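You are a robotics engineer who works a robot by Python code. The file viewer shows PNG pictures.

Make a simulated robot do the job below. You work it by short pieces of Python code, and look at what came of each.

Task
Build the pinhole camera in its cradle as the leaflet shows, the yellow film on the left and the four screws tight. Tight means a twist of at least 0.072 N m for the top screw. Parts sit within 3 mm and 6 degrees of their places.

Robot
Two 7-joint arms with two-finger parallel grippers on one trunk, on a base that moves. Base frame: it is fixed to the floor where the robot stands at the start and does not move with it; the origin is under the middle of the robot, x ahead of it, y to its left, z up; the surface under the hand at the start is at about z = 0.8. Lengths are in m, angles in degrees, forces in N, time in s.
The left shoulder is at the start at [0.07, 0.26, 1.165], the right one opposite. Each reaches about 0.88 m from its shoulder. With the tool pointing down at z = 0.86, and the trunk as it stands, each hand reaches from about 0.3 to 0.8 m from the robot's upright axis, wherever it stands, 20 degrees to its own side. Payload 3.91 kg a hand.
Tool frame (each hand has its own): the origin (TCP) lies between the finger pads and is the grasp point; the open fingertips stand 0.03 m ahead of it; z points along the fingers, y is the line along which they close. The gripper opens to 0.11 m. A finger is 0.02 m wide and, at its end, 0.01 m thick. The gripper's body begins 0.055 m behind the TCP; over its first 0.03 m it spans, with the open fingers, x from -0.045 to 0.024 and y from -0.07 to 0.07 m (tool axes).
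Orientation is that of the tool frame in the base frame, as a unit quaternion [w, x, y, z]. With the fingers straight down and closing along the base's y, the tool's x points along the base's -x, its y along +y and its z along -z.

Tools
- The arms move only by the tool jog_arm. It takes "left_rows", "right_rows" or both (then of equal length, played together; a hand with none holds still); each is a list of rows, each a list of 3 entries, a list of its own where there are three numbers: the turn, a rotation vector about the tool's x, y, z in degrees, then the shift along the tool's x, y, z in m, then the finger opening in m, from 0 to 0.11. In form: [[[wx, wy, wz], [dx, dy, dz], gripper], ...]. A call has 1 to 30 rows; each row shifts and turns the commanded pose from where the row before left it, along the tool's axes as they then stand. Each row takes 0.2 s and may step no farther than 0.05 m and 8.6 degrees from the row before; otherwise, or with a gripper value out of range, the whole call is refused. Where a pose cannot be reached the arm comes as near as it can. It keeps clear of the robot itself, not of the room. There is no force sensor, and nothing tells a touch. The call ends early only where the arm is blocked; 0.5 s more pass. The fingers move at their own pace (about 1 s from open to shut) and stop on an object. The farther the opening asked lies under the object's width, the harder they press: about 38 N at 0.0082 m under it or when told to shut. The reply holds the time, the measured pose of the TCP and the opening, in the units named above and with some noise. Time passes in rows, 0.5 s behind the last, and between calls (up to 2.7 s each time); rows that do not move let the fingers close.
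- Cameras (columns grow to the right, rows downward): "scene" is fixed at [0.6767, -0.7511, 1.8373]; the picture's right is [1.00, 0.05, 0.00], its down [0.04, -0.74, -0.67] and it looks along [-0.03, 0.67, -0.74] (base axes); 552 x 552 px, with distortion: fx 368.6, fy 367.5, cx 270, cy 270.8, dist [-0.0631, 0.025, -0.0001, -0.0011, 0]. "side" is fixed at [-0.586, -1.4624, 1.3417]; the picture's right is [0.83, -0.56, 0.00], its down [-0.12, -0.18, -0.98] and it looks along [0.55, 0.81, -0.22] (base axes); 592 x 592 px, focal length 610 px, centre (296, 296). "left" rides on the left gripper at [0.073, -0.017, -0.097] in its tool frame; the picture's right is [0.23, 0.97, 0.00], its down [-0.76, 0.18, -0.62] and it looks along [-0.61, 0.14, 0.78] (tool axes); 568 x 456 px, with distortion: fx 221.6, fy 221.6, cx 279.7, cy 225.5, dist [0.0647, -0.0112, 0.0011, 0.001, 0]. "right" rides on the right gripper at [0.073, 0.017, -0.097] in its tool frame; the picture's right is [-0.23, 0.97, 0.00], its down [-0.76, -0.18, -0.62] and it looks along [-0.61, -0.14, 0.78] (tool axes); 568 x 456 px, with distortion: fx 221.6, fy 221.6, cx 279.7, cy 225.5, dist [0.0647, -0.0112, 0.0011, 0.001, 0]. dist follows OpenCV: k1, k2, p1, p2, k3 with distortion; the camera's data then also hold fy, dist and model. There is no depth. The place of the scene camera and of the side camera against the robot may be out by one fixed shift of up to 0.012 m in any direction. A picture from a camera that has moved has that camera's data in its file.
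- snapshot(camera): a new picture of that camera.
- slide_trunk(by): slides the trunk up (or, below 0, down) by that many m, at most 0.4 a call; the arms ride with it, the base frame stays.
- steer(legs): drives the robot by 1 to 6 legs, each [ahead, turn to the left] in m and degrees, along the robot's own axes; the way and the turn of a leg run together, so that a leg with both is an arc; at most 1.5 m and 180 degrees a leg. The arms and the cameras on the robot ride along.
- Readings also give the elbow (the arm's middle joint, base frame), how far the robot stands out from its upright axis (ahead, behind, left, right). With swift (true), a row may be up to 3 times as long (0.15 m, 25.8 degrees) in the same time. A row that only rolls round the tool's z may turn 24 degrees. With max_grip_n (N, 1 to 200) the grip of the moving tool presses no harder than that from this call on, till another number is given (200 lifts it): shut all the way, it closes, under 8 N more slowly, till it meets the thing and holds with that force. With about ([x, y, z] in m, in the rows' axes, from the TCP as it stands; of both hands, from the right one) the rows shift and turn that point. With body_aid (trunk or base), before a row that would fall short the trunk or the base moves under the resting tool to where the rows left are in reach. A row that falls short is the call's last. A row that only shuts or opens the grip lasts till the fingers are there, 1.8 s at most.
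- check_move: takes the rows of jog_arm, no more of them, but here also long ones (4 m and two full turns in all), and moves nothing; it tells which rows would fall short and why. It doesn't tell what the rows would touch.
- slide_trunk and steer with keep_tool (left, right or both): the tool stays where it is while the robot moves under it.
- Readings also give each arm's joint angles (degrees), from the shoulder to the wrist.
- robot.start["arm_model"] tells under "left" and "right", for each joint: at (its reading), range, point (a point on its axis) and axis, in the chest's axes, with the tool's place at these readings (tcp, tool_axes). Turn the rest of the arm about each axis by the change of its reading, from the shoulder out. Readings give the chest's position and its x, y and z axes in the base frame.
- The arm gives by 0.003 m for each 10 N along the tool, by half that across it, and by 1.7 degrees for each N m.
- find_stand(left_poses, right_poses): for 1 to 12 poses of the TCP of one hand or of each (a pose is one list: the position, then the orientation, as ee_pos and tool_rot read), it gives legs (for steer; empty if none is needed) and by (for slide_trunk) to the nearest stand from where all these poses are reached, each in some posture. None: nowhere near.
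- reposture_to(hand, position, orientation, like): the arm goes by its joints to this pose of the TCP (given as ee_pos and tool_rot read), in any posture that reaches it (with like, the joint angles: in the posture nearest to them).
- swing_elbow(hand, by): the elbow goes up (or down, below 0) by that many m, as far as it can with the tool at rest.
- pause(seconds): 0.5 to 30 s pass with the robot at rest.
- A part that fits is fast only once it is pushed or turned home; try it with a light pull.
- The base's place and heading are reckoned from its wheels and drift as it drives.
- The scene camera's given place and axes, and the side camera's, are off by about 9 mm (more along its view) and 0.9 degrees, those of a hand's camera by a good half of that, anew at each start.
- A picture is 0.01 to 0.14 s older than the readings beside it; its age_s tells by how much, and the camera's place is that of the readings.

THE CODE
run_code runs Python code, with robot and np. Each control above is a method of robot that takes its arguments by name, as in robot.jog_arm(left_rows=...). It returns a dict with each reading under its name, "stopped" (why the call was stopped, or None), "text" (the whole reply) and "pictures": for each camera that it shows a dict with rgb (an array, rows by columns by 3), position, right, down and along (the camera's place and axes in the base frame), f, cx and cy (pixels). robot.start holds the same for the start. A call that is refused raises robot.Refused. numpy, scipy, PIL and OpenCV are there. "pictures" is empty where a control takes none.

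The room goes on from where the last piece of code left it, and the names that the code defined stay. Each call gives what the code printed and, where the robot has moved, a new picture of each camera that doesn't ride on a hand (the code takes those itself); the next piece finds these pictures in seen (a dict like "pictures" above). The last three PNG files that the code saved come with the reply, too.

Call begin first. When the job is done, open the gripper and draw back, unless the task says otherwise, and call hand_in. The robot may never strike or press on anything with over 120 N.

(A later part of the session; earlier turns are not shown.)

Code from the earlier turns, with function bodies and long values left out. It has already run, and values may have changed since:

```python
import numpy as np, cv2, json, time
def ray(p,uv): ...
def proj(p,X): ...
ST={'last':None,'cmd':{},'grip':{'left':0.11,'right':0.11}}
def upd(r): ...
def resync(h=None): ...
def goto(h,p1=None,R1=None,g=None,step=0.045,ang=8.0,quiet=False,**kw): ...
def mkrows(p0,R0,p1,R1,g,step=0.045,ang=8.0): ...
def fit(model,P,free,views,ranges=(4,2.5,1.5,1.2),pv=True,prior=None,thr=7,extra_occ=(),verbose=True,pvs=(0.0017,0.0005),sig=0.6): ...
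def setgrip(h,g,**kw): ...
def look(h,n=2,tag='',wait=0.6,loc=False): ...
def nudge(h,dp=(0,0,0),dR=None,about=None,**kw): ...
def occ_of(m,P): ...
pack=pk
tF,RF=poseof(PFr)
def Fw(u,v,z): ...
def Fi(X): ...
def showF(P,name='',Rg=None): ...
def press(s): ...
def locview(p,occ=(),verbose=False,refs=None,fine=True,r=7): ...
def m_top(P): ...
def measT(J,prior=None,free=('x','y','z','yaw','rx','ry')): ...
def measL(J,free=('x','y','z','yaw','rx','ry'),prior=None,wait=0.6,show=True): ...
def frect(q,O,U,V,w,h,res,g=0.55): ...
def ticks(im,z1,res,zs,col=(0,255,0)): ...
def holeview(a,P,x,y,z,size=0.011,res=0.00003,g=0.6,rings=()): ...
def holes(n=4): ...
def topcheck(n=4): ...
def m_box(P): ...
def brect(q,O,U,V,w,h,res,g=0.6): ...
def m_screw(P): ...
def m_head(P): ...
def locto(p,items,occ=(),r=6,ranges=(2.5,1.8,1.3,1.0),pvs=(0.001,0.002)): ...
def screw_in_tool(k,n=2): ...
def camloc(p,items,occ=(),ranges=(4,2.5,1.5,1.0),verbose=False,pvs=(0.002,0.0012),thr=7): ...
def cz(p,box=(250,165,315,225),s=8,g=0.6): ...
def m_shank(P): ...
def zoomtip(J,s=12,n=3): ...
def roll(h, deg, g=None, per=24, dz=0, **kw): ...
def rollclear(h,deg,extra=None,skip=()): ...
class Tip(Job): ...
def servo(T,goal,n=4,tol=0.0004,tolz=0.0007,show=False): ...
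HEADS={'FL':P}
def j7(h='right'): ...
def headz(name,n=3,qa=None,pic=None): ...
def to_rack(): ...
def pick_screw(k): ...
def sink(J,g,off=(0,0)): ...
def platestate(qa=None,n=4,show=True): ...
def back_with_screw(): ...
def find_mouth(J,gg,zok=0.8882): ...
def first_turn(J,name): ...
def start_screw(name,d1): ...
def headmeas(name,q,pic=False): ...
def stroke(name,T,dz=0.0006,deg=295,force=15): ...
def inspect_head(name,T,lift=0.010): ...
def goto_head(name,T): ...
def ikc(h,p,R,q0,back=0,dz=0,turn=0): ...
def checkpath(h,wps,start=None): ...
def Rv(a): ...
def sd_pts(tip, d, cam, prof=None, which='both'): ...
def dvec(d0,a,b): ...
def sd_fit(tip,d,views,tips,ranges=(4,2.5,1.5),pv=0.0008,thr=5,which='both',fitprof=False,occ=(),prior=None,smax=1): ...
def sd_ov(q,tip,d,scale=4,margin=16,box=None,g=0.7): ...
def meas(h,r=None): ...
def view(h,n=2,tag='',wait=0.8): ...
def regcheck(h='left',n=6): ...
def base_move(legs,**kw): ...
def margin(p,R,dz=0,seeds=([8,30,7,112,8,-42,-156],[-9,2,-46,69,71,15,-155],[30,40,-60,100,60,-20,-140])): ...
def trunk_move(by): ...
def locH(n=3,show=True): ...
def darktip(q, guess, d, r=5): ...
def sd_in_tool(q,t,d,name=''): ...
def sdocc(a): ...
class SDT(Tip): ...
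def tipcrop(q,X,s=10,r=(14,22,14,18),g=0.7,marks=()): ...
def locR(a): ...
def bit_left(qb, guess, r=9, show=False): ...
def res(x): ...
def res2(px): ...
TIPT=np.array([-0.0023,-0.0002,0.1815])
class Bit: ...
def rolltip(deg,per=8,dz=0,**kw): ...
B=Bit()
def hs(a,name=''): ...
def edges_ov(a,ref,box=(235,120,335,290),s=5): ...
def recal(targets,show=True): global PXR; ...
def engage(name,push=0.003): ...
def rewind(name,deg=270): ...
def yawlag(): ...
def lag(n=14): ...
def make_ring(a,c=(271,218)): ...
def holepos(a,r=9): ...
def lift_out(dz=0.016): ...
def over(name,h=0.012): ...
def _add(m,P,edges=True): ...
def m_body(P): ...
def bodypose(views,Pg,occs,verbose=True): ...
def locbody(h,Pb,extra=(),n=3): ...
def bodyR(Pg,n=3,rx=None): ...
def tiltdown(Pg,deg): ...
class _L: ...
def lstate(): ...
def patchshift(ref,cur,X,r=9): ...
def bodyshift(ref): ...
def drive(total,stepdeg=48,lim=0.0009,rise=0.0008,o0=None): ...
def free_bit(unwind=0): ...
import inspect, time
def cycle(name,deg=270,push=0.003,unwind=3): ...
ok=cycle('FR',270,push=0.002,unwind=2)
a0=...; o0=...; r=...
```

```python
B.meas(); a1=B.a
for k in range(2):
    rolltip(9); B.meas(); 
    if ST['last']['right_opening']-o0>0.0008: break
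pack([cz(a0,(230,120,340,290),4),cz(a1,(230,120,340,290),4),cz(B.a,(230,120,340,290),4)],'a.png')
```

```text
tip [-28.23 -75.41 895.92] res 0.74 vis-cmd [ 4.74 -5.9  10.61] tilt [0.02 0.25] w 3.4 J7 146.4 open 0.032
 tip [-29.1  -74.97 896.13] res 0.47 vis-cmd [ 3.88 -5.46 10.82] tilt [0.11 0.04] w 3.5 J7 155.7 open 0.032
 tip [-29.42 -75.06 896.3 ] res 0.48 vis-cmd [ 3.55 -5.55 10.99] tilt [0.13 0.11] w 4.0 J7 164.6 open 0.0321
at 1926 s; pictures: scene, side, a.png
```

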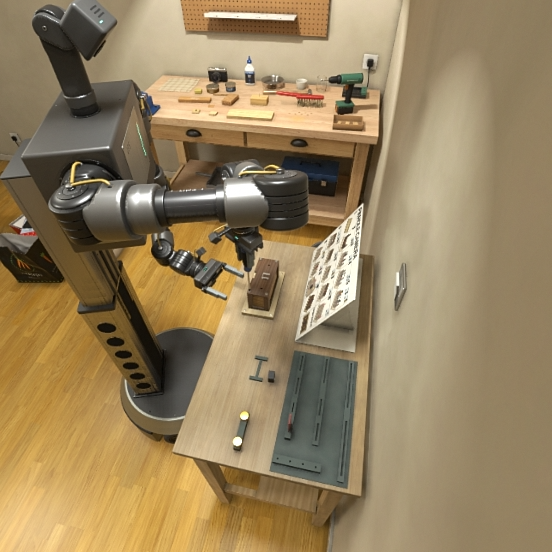

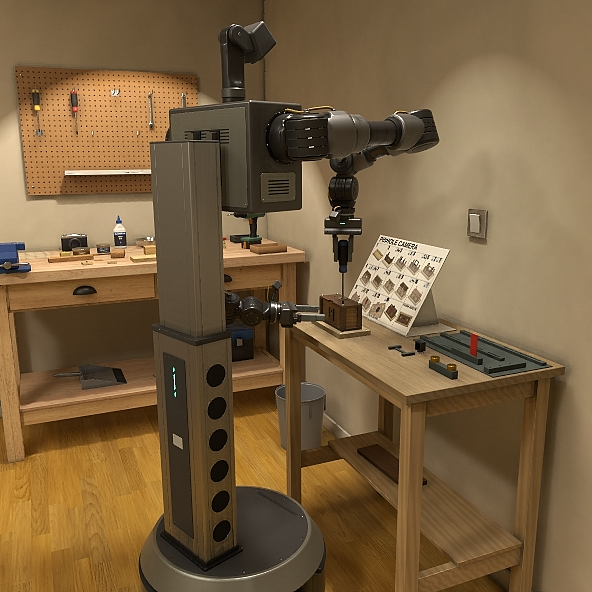

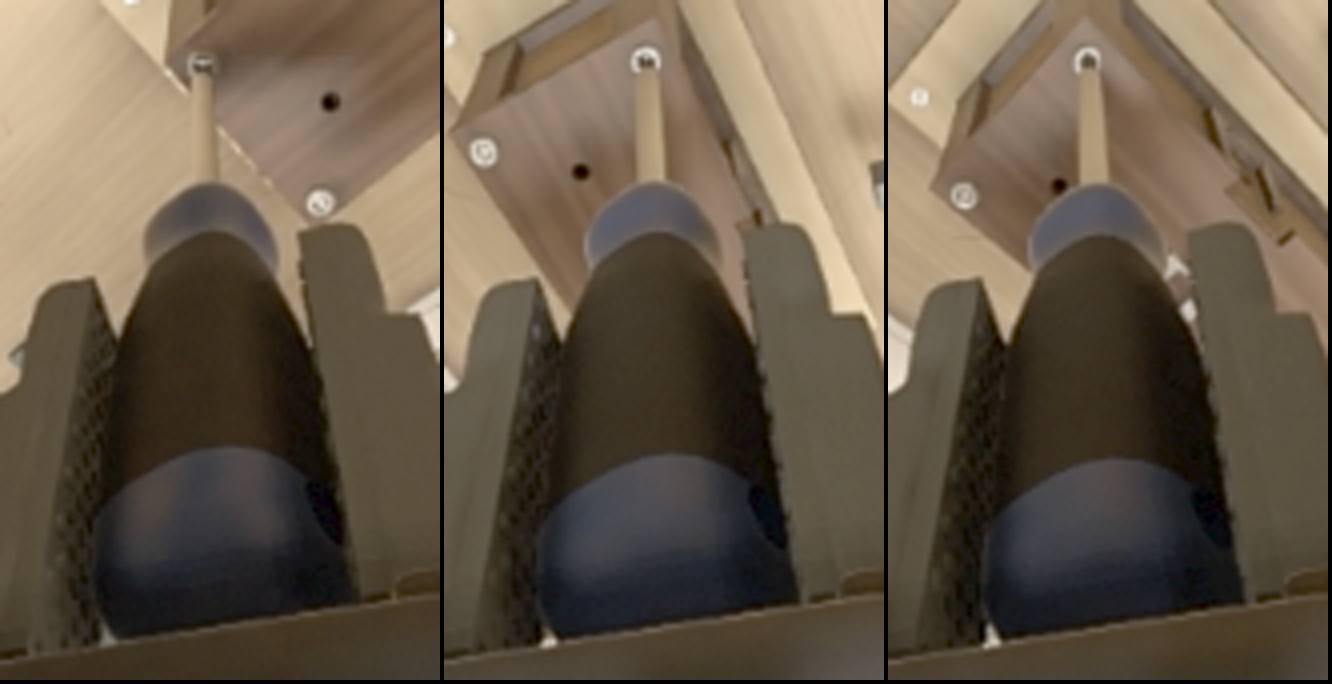

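```python
def drive(total,stepdeg=48,lim=0.0009,rise=0.0008,o0=None):
    done=0; zs=[B.e[2]]; o0=ST['last']['right_opening'] if o0 is None else o0
    while done<total-1 and j7()<167-stepdeg:
        rolltip(stepdeg,dz=0.0008*stepdeg/360); done+=stepdeg; B.meas(show=False); o=ST['last']['right_opening']
        print('turned %d J7 %.0f tip %s res %.1f press %.2f open %.1f'%(done,j7(),(B.e*1000).round(2),B.res,press(B)*1000,o*1000))
        if o-o0>lim: print('HANDLE TURNS IN THE FINGERS'); return done,'slip'
        if B.e[2]>np.median(zs[-3:])+rise: print('BIT RODE UP'); return done,'cam'
        zs.append(B.e[2])
    return done,None
ok=cycle('FR',180,push=0.0025,unwind=2); print(ok,j7())
if ok:
    setgrip('right',0.0,max_grip_n=8); B.meas(); a0=B.a
    o0=ST['last']['right_opening']
    r=drive(170,10,lim=0.0007,rise=0.0008,o0=o0); print(r)
    pack([cz(a0,(230,120,340,290),4),cz(B.a,(230,120,340,290),4)],'a.png')
```

```text
tip [-29.37 -75.   896.19] res 0.50 vis-cmd [ 3.6  -5.5  10.88] tilt [0.18 0.17] w 4.0 J7 163.2 open 0.0321
   body shift px [[0.0, 0.0], [0.0, 0.0], [0.2, 0.0]]
   body shift px [[0.0, 0.0], [0.2, 0.0], [0.2, 0.0]]
   body shift px [[0.5, 0.0], [0.2, 0.0], [0.5, 0.0]]
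   body shift px [[0.5, 0.0], [0.2, 0.0], [0.8, 0.0]]
 tip [-29.07 -74.53 907.33] res 0.12 vis-cmd [ 3.9  -5.02  8.72] tilt [0.32 0.47] w 3.9 J7 -16.0 open 0.0321
 F u,v,z mm [-29.35 -75.86 898.54] rot [0. 0. 0.]
 tip [-29.18 -76.4  915.33] res 0.19 vis-cmd [ 4.09 -5.62  9.33] tilt [0.33 0.47] w 3.8 J7 -15.4 open 0.0321
 tip [-28.71 -76.21 901.14] res 0.09 vis-cmd [ 4.75 -6.02  9.5 ] tilt [0.3  0.56] w 4.0 J7 -16.4 open 0.0321
 tip [-29.74 -75.35 900.86] res 0.07 vis-cmd [ 4.05 -5.36  9.31] tilt [0.31 0.44] w 4.0 J7 -16.2 open 0.0321
 tip [-29.42 -76.23 900.37] res 0.06 vis-cmd [ 4.24 -6.09  8.78] tilt [0.43 0.43] w 4.0 J7 -16.3 open 0.0321
 tip [-29.21 -76.33 901.07] res 0.10 vis-cmd [ 4.51 -6.34  9.3 ] tilt [0.34 0.57] w 4.0 J7 -16.3 open 0.0321
 tip [-29.2  -76.35 901.06] res 0.10 vis-cmd [ 4.45 -6.47  9.22] tilt [0.34 0.57] w 4.0 J7 -16.3 open 0.0321
 tip [-29.21 -76.32 901.01] res 0.10 vis-cmd [ 4.56 -6.81  9.14] tilt [0.34 0.58] w 4.0 J7 -16.3 open 0.0321
 tip [-28.94 -75.53 897.57] res 0.01 vis-cmd [ 4.94 -6.27  9.33] tilt [0.27 0.37] w 3.9 J7 -16.5 open 0.0321
   press 0.10
 tip [-28.86 -75.84 896.51] res 0.37 vis-cmd [ 5.01 -6.57 12.26] tilt [-0.01  0.38] w 4.0 J7 -16.6 open 0.0321
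   press 3.04
True -16.6
 tip [-29.7  -75.18 896.64] res 0.74 vis-cmd [ 4.18 -5.92 12.39] tilt [0.29 0.43] w 4.0 J7 -16.9 open 0.0323
turned 10 J7 -7 tip [-29.7  -75.26 896.51] res 0.8 press 3.07 open 33.3
HANDLE TURNS IN THE FINGERS
(10, 'slip')
at 1952 s; pictures: scene, side, a.png
```

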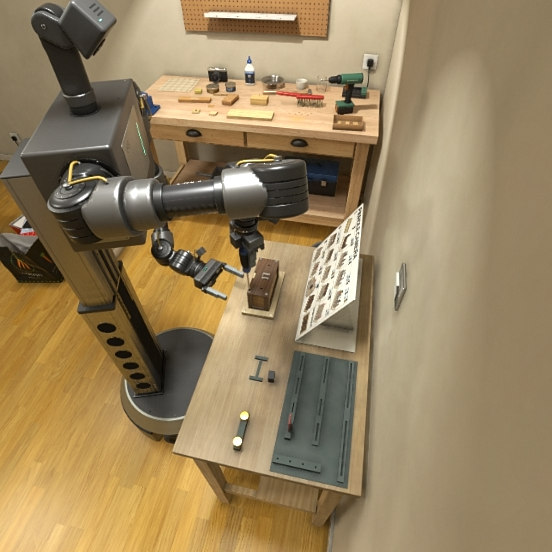

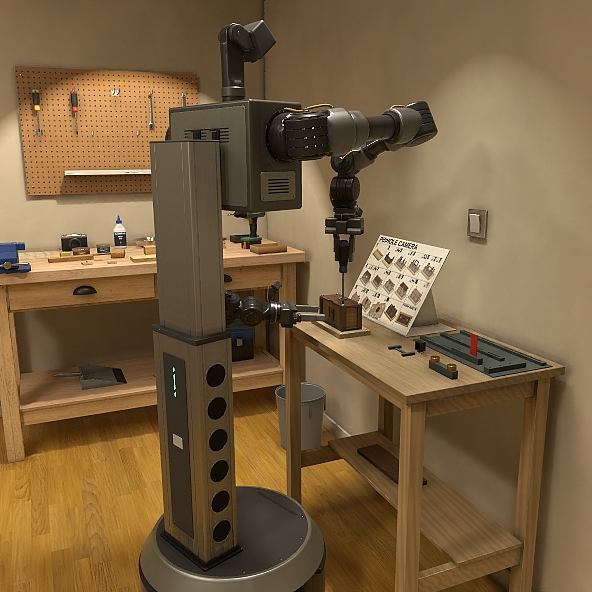

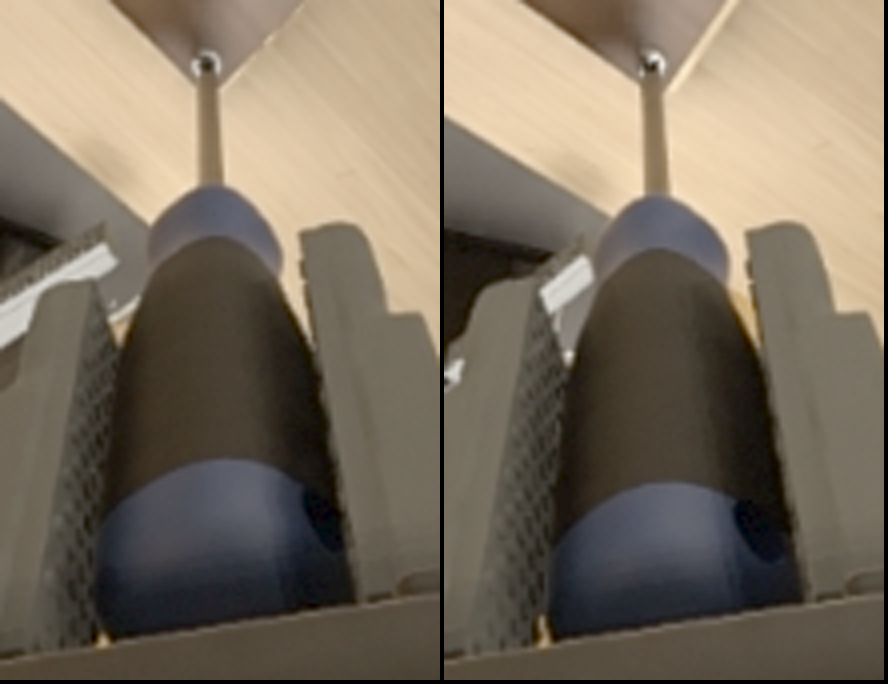

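```python
a1=B.a
nudge('right',(0,0,-0.0012),step=0.001); B.meas()
ims=[cz(B.a,(230,120,340,290),4)]
for k in range(2):
    rolltip(8); B.meas(); ims.append(cz(B.a,(230,120,340,290),4))
pack(ims,'a.png')
```

```text
tip [-29.92 -75.1  896.44] res 0.80 vis-cmd [ 3.96 -5.83 13.41] tilt [-0.18  0.49] w 4.0 J7 -6.9 open 0.0331
 tip [-30.54 -74.7  895.98] res 0.83 vis-cmd [ 3.34 -5.43 12.95] tilt [0.1  0.51] w 3.9 J7 1.1 open 0.0318
 tip [-30.22 -75.82 894.94] res 1.46 vis-cmd [ 3.66 -6.56 11.92] tilt [0.28 0.36] w 3.4 J7 9.2 open 0.0172
at 1957 s; pictures: scene, side, a.png
```

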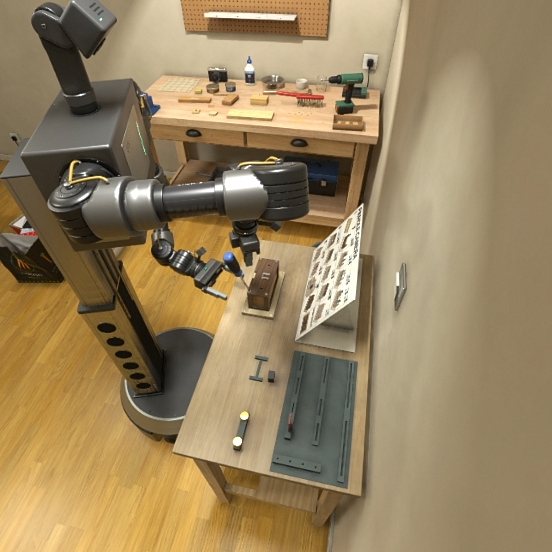

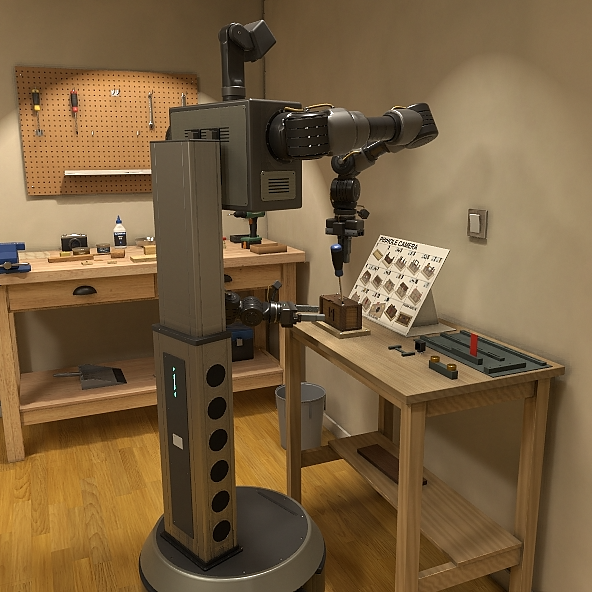

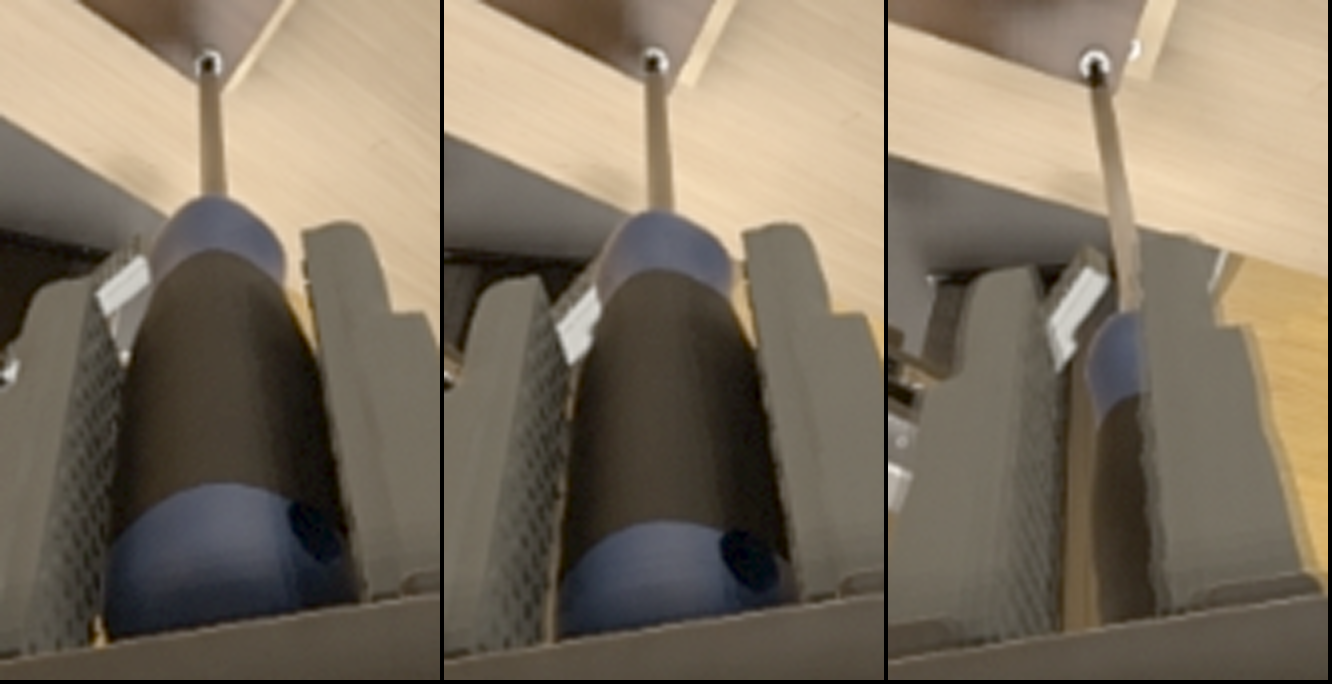

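```python
prev={k:v['rgb'].copy() for k,v in seen.items()}
sn={c:robot.snapshot(camera=c) for c in ['left','right','scene','side']}
pc={c:sn[c]['pictures'][c] for c in sn}
print(sn['side']['text'][:600])
pack([pc['left']['rgb'],pc['right']['rgb'],cz(pc['scene'],(190,220,300,330),5),cz(pc['side'],(290,200,390,340),4)],'a.png')
```

```text
taken
at 1957 s; pictures: a.png
```

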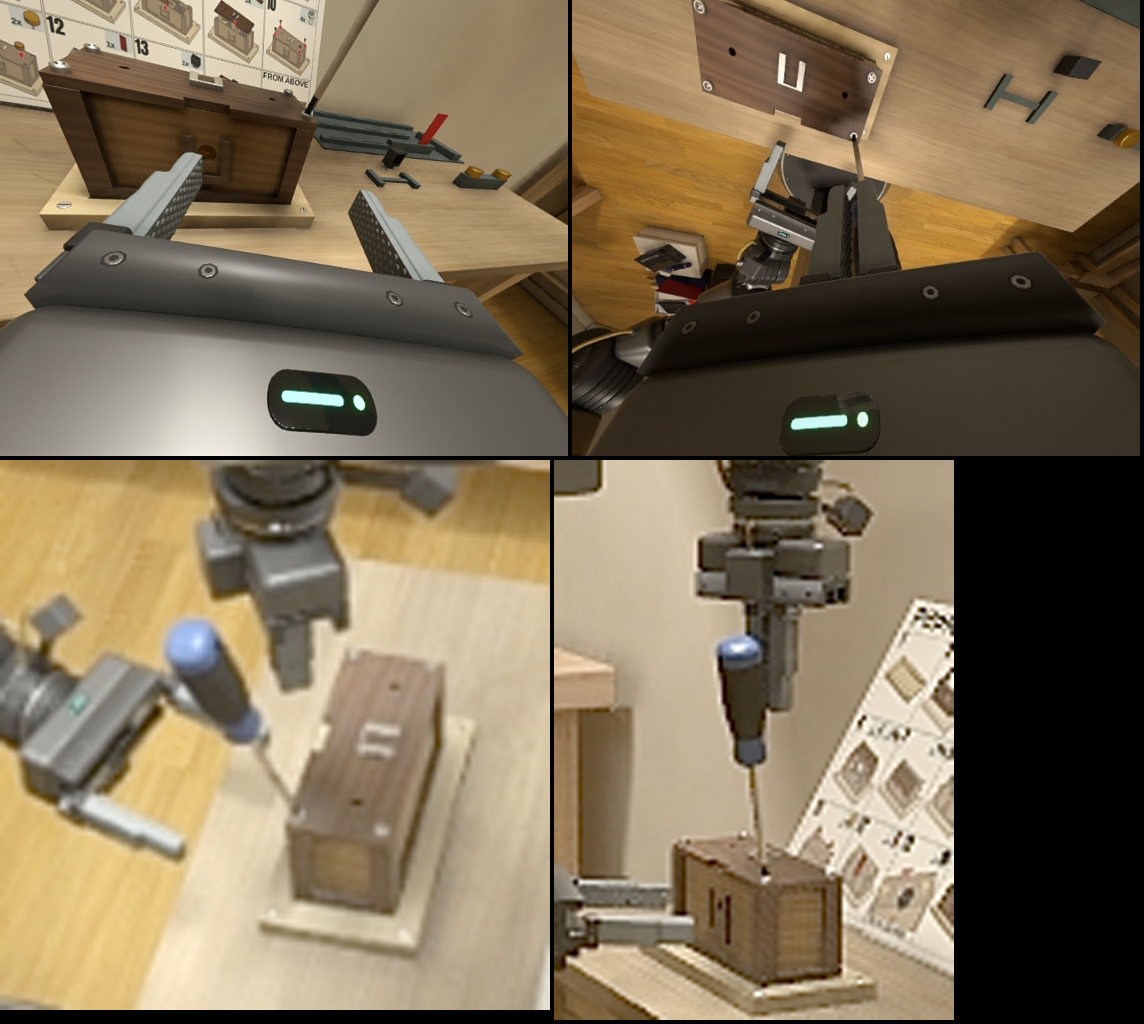

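```python
print({k:v for k,v in pc['scene'].items() if k!='rgb'})
print([k for k in sn['scene'].keys()], sn['scene'].get('time'))
print({k:v for k,v in pc['left'].items() if k!='rgb'})
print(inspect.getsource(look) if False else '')
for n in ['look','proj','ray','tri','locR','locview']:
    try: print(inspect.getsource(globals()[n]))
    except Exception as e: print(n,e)
pv=dict(pc['scene']); pv['rgb']=prev['scene']; pw=dict(pc['side']); pw['rgb']=prev['side']
pack([cz(pv,(210,240,260,295),10),cz(pc['scene'],(210,240,260,295),10),cz(pw,(320,235,360,310),8),cz(pc['side'],(320,235,360,310),8)],'a.png',W=1700)
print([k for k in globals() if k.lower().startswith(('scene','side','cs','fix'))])
```

```text
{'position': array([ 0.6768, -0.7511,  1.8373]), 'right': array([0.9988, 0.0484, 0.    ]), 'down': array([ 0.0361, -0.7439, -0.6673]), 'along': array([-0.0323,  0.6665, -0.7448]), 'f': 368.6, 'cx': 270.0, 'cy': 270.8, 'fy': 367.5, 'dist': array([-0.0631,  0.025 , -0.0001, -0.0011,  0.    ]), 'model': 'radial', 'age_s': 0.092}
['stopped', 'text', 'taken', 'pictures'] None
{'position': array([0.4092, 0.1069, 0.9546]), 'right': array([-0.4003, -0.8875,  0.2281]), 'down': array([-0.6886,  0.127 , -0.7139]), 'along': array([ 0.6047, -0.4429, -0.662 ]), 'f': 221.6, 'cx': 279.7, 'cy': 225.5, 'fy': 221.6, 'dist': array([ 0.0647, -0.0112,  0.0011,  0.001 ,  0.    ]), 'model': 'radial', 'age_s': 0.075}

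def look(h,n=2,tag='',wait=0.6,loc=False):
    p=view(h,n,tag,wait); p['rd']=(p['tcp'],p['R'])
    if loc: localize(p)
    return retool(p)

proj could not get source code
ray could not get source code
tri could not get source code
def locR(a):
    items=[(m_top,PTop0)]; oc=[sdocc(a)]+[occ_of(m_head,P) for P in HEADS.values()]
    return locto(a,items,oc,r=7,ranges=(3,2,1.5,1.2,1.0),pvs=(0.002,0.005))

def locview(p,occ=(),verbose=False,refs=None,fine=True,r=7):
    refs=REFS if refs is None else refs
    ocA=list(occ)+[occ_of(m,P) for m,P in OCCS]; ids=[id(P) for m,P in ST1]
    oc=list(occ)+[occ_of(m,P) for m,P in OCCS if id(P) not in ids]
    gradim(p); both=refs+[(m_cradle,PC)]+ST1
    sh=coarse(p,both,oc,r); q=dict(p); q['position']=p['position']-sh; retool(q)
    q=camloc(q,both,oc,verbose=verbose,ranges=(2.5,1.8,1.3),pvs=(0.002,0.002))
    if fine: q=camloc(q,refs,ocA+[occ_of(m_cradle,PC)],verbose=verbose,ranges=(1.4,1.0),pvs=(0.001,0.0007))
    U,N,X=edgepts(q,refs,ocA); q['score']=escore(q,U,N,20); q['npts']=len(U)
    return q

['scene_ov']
at 1957 s; pictures: a.png
```

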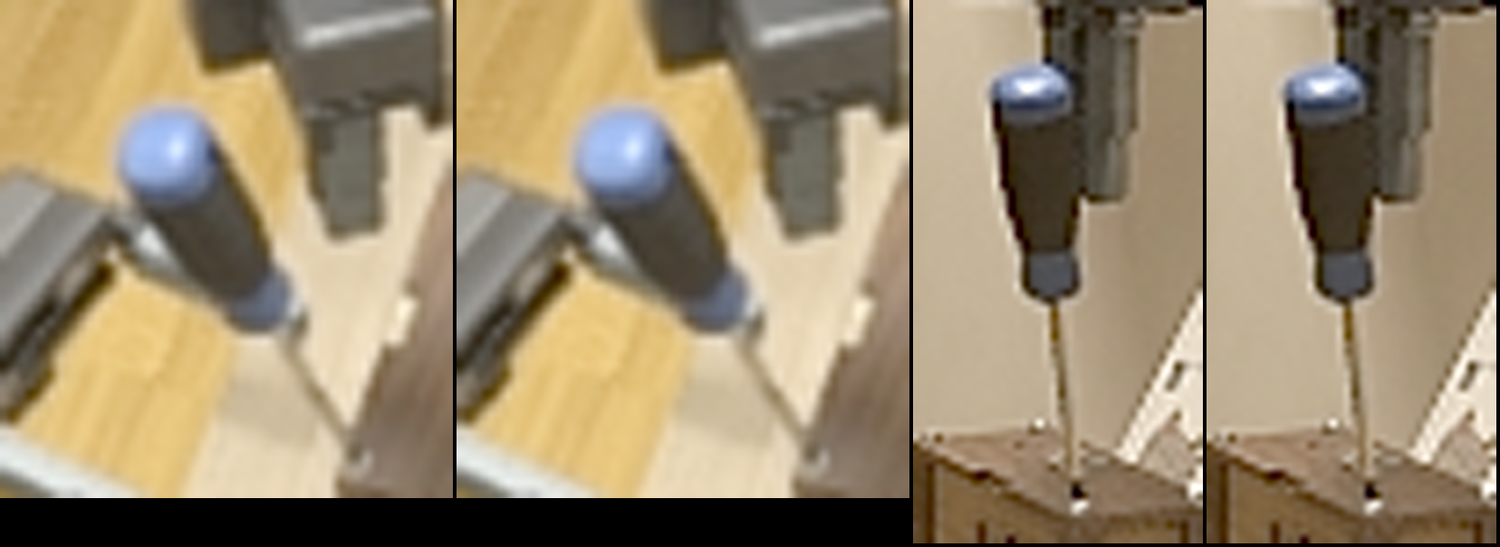

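```python
a=look('right',n=1,wait=0); b=look('left',n=1,wait=0)
q=locR(a); qb=locview(b,[occ_of(m_head,P) for P in HEADS.values()])
pack([cz(q,(265,120,315,200),10),cz(qb,(295,0,390,125),7)],'a.png')
tip=Fw(-0.0294,-0.0757,0.896)
print(proj(q,tip),proj(qb,tip),proj(pc['scene'],tip),proj(pc['side'],tip))
print('tcp vis',Fi(q['tcp']),'cmd',Fi(ST['cmd']['right'][0]),'axes in F\n',RF.T@q['R'])
```

```text
[281.8243 135.3897] [305.3291 116.244 ] [246.9723 291.2874] [339.5748 304.8891]
tcp vis [-0.0262 -0.0742  1.0622] cmd [-0.0285 -0.069   1.0545] axes in F
 [[ 0.8577  0.5142 -0.0067]
 [ 0.5142 -0.8577  0.0031]
 [-0.0041 -0.0061 -1.    ]]
at 1957 s; pictures: a.png
```

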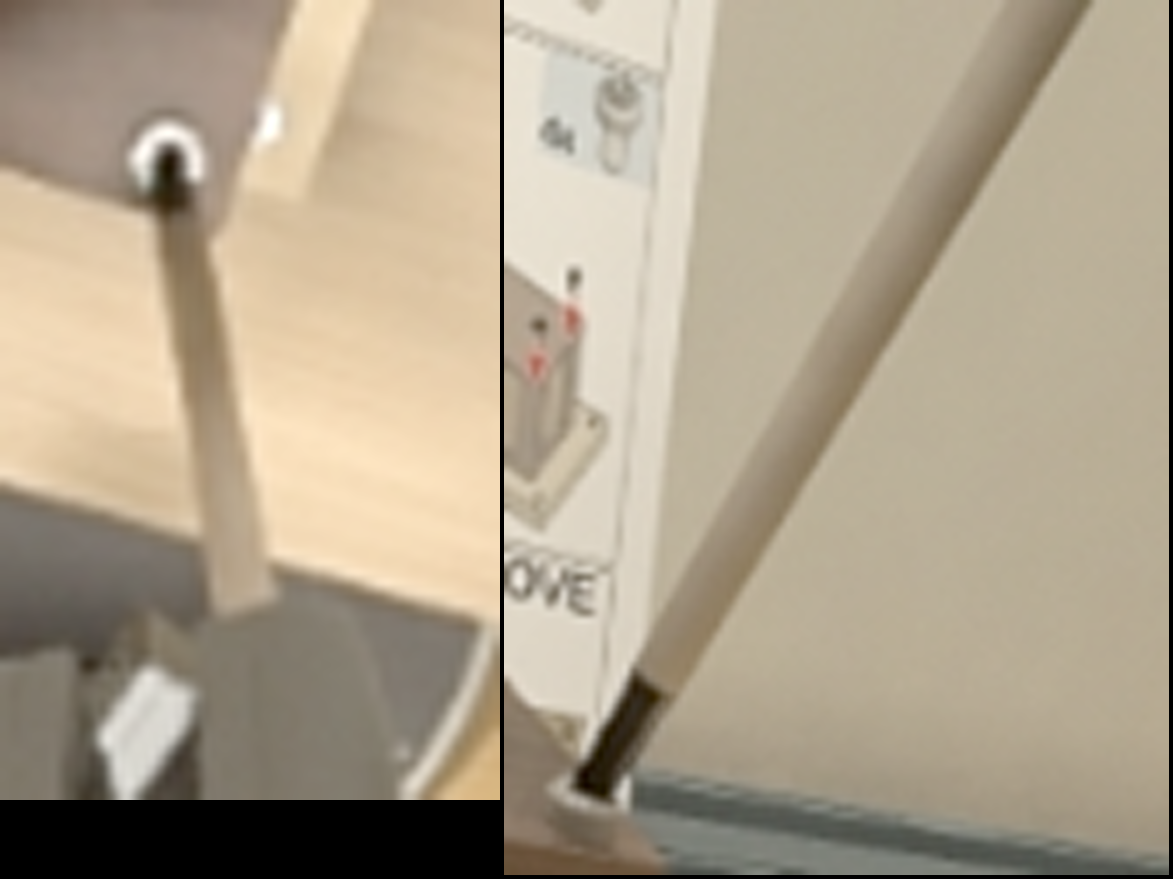

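```python
n1=np.cross(ray(q,[281.3,135.5]),ray(q,[288.8,179.5])); n2=np.cross(ray(qb,[315.6,97.1]),ray(qb,[371.8,-0.5]))
n1/=np.linalg.norm(n1); n2/=np.linalg.norm(n2)
d=np.cross(n1,n2); print('sin between planes',np.linalg.norm(d)); d/=np.linalg.norm(d); d*=np.sign(d[2])
print('dir F',RF.T@d,'lean',np.degrees(np.arccos(d[2])),'tool',q['R'].T@d)
for L in [0.115,0.195]:
    X=tip+d*L; print(L,'scene',proj(pc['scene'],X).round(1),'side',proj(pc['side'],X).round(1),'tool',(q['R'].T@(X-q['tcp'])*1000).round(1))
print('scene obs: tip (245.6,285.8) collar(235.7,269.5) cap (226.2,255)   side obs: tip (340.3,297.5) collar (336.7,268.8) cap (334.3,245.8)')
print(proj(pc['scene'],tip+[0,0,0.002]),proj(pc['side'],tip+[0,0,0.002]))
print(proj(pc['scene'],q['tcp']+q['R'][:,2]*0.03),proj(pc['side'],q['tcp']+q['R'][:,2]*0.03))
```

```text
sin between planes 0.8304376048001809
dir F [-0.2208 -0.1747  0.9595] lean 16.353726573816353 tool [-0.2831  0.0304 -0.9586]
0.115 scene [235.4 272.1] side [335.8 271.8] tool [-35.4   4.1  56. ]
0.195 scene [226.2 256.7] side [333.1 247.7] tool [-58.1   6.5 -20.7]
scene obs: tip (245.6,285.8) collar(235.7,269.5) cap (226.2,255)   side obs: tip (340.3,297.5) collar (336.7,268.8) cap (334.3,245.8)
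[246.9437 290.9051] [339.5849 304.2668]
[245.9713 262.6683] [340.9068 261.6951]
at 1957 s; pictures: none, as the robot has not moved
```

```python
from scipy.spatial.transform import Rotation as Rot_
dT=q['R'].T@d; zt=-dT; ax=np.cross([0,0,1],zt); ang=np.arcsin(np.linalg.norm(ax)); dRT=Rot_.from_rotvec(ax/np.linalg.norm(ax)*ang).as_matrix()
dpT=q['R'].T@(tip+d*0.178-q['tcp'])
p0,R0=ST['cmd']['right']; p1=p0+R0@dpT; R1=R0@dRT
mv=mkrows(p0,R0,p1,R1,0.08,0.02,6)
print(np.round(dpT*1000,1),np.degrees(ang),len(mv))
Z=[[0,0,0],[0,0,0]]
rows=[Z+[0.08]]+mv+[Z+[0.08]]+[Z+[0.0]]
chk=robot.check_move(right_rows=rows)['text']; print(chk)
if 'every row is in reach' in chk:
    r=upd(robot.jog_arm(right_rows=rows,max_grip_n=15)); print(r['stopped'],r['right_opening'],r['right_joint angles'])
    ST['cmd']['right']=(p1,R1); ST['grip']['right']=0.0
    if r['stopped']: print(r['text'])
    a=look('right',n=2,wait=0.5); b=look('left',n=2,wait=0)
    pack([a['rgb'],b['rgb'],cz(a,(230,120,340,290),4)],'a.png')
```

```text
[-53.3   6.   -4.4] 16.545417142296145 3
every row is in reach
None 0.0335 [111.7, -11.8, -143.0, 143.9, -42.0, -39.6, 35.7]
at 1962 s; pictures: scene, side, a.png
```

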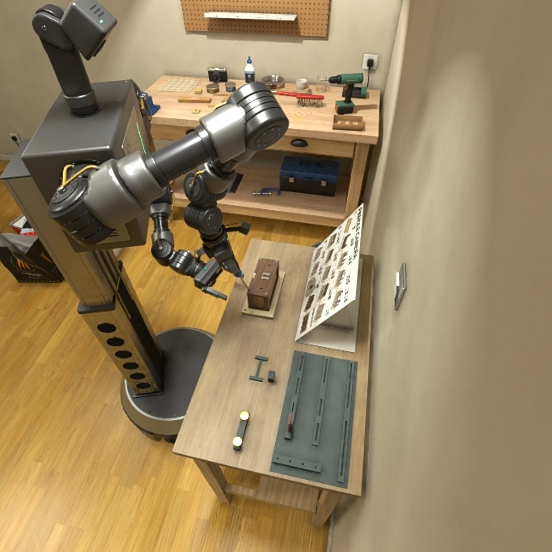

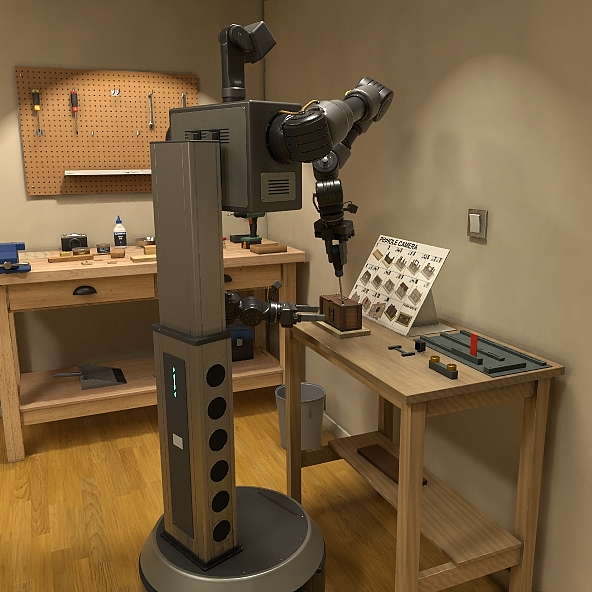

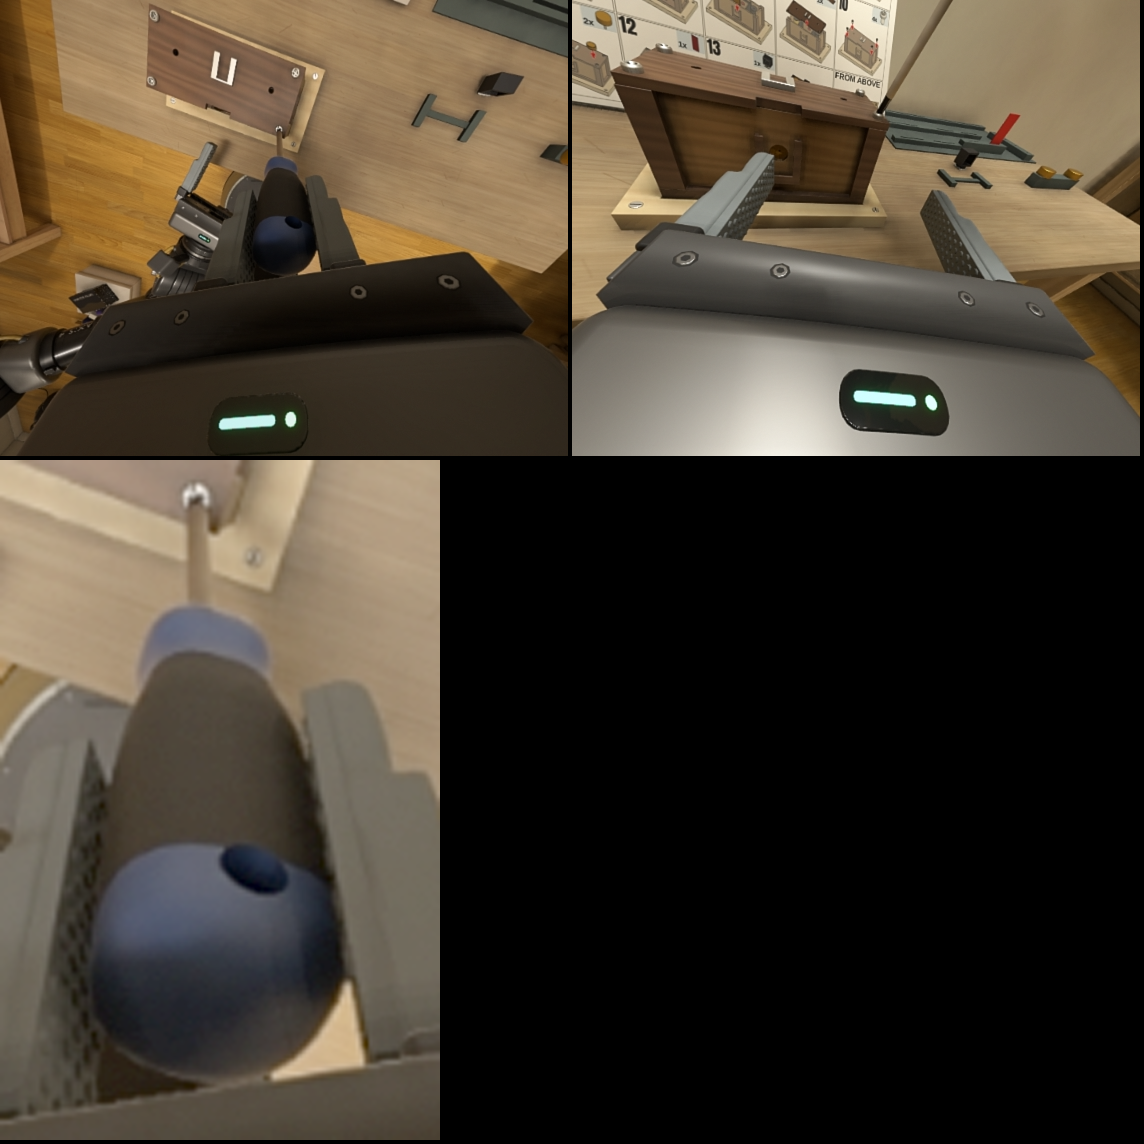

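```python
q=locR(a); tT=q['R'].T@(tip-q['tcp']); print('tip in tool',(tT*1000).round(1))
ref=b; zax=-ST['cmd']['right'][1][:,2]
up=0
for k in range(4):
    nudge('right',zax*0.002,step=0.001); up=bodyshift(ref)
    if up>1.3: print('BODY LIFTS'); nudge('right',-zax*0.003,step=0.001); break
if up<=1.3:
    setgrip('right',0.0,max_grip_n=25); nudge('right',(0,0,0.008),step=0.004); up=bodyshift(ref)
a=look('right',n=2,wait=0.5); b=look('left',n=2,wait=0)
pack([cz(a,(230,110,340,290),4),cz(b,(270,40,380,140),6)],'a.png'); print(ST['last']['right_opening'])
```

```text
tip in tool [  0.   -2.5 179.7]
   body shift px [[0.8, 0.2], [0.0, 0.2], [0.0, 0.0]]
   body shift px [[-0.8, -0.2], [0.0, 0.2], [-0.2, 0.0]]
   body shift px [[-0.2, 0.0], [0.0, 0.0], [0.0, 0.0]]
   body shift px [[-3.2, -1.0], [0.0, 0.0], [0.0, 0.0]]
   body shift px [[1.8, 0.2], [0.0, 0.0], [0.0, 0.0]]
0.0334
at 1970 s; pictures: scene, side, a.png
```

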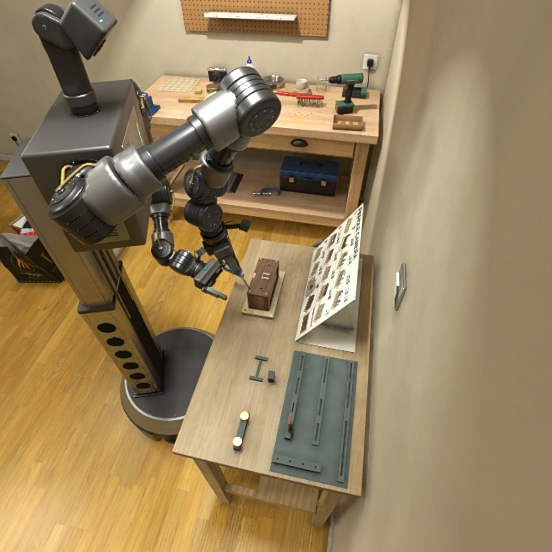

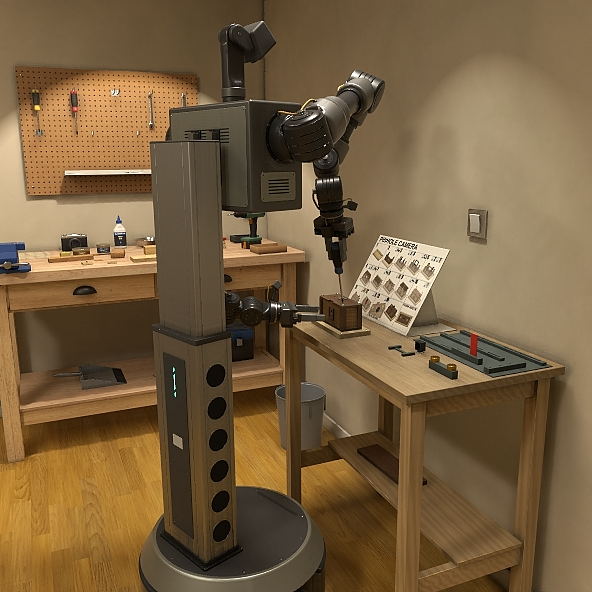

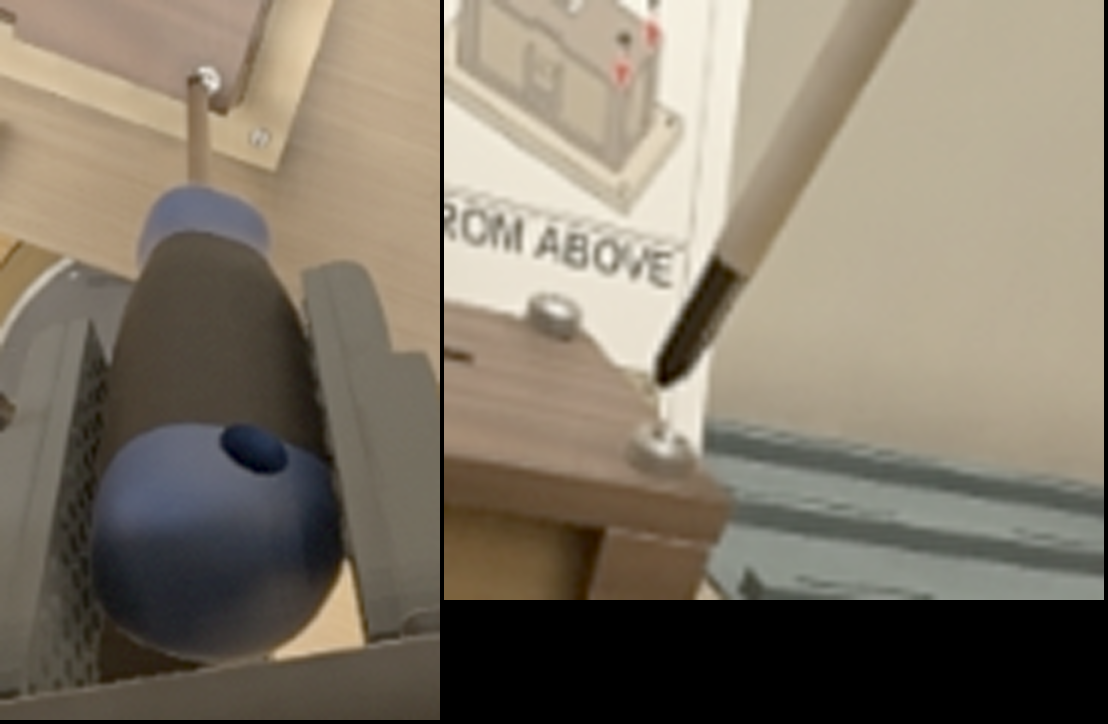

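```python
TIPT[:]=tT; PXR=proj(q,q['tcp']+q['R']@TIPT); print(PXR)
nudge('right',(0,0,0.012),step=0.006)
off=np.array([0.004,-0.005,0.007])
Rup=p0R=R0.copy()
tgt=Fw(0.0279,-0.076,0.918)-RF@off
pe=tgt-Rup@TIPT
print(checkpath('right',[(pe,Rup)]))
# lift first, keeping the tip above 0.915
pm=ST['cmd']['right'][0]+[0,0,0.008]
goto('right',pm,ST['cmd']['right'][1]); goto('right',pe+[0,0,0.008],Rup,step=0.02,ang=4); goto('right',pe,Rup)
B.hist=[]; B.meas(n=3)
pack(B.pics('BR')+[B.a['rgb']] if isinstance(B.pics('BR'),list) else [B.pics('BR'),B.a['rgb']],'a.png')
```

```text
[278.6913 129.9047]
every row is in reach
right t 1971.1 pos [ 0.5237 -0.0213  1.0807] err mm [  6.2  -0.  -14.2] rot err [-0.19  0.47  0.03] open 0.0334 J [116.9, -14.4, -146.6, 143.7, -32.7, -37.5, 32.4] stop None
right t 1972.8 pos [ 0.6286 -0.0115  1.085 ] err mm [  7.8  -1.4 -13.7] rot err [-0.16 -0.    0.12] open 0.0334 J [108.1, 11.4, -128.0, 116.8, -51.7, 2.0, -0.3] stop None
right t 1973.5 pos [ 0.6268 -0.0094  1.077 ] err mm [  6.    0.7 -13.7] rot err [-0.06  0.13  0.12] open 0.0334 J [106.9, 11.1, -128.5, 116.2, -51.4, 1.3, -0.8] stop None
 tip [ 33.18 -72.51 897.39] res 0.13 vis-cmd [  9.28  -1.51 -13.61] tilt [0.02 0.61] w 3.6 J7 -0.7 open 0.0334
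at 1974 s; pictures: scene, side, a.png
```

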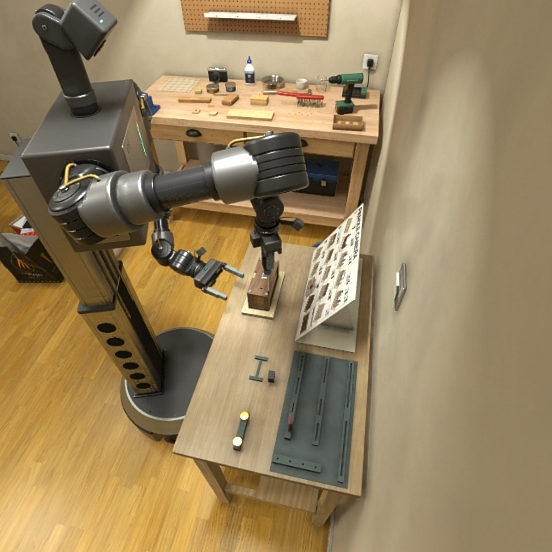

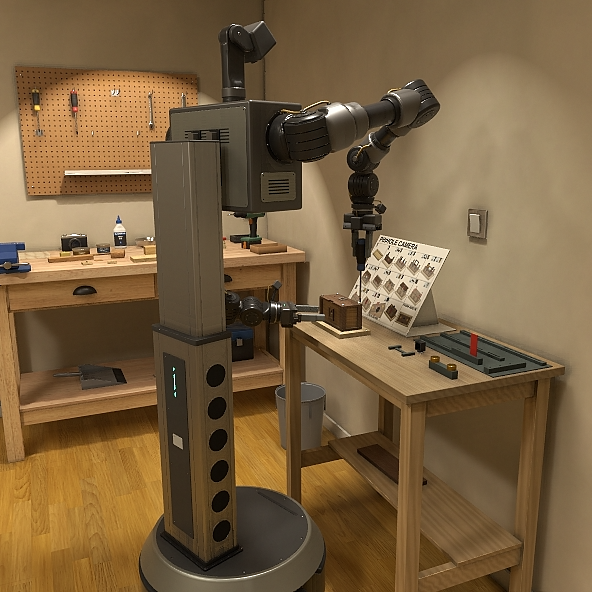

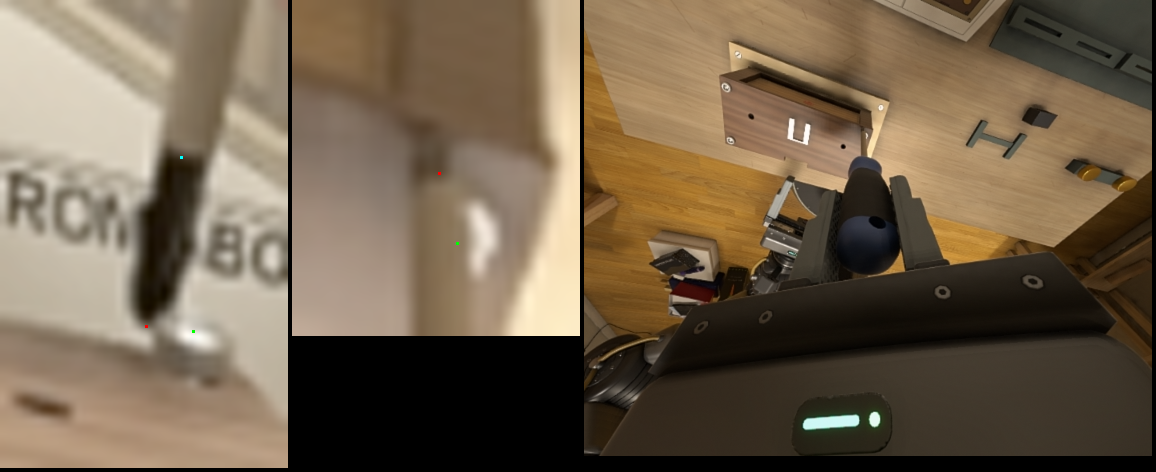

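```python
nudge('right',(0,0,0.018),step=0.006)
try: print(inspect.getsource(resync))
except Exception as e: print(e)
print(ST['cmd']['right'][0], ST['last']['right_ee_pos'])
resync('right'); print(ST['cmd']['right'][0], RF.T@ST['cmd']['right'][1])
B.hist=[]; B.meas(n=3)
PXR=PXR+np.array([-0.6,-1.0])
D=recal([None,70,-80,-150])
B.hist=[]; B.meas(n=3)
P,_=fit(m_head,HEADS['BR'],['x','y','z'],[B.q,B.qb],pv=False,extra_occ=[sdocc(B.q)],ranges=(2,1.5,1.2,1),thr=4,prior=dict(x=0.0003,y=0.0003),verbose=False); showF(P)
pack(B.pics('BR')+[B.a['rgb']] if isinstance(B.pics('BR'),list) else [B.pics('BR'),B.a['rgb']],'a.png')
```

```text
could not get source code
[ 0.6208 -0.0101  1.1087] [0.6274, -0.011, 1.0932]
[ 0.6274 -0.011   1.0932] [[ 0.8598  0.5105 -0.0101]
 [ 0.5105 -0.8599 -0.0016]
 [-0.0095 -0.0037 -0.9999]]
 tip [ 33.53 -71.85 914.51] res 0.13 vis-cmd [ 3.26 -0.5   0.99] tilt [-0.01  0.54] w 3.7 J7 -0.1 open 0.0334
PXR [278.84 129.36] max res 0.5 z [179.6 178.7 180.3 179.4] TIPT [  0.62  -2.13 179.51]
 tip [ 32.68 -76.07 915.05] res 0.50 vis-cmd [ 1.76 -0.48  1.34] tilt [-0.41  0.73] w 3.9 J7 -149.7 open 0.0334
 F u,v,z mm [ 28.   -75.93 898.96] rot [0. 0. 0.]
at 1982 s; pictures: scene, side, a.png
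```

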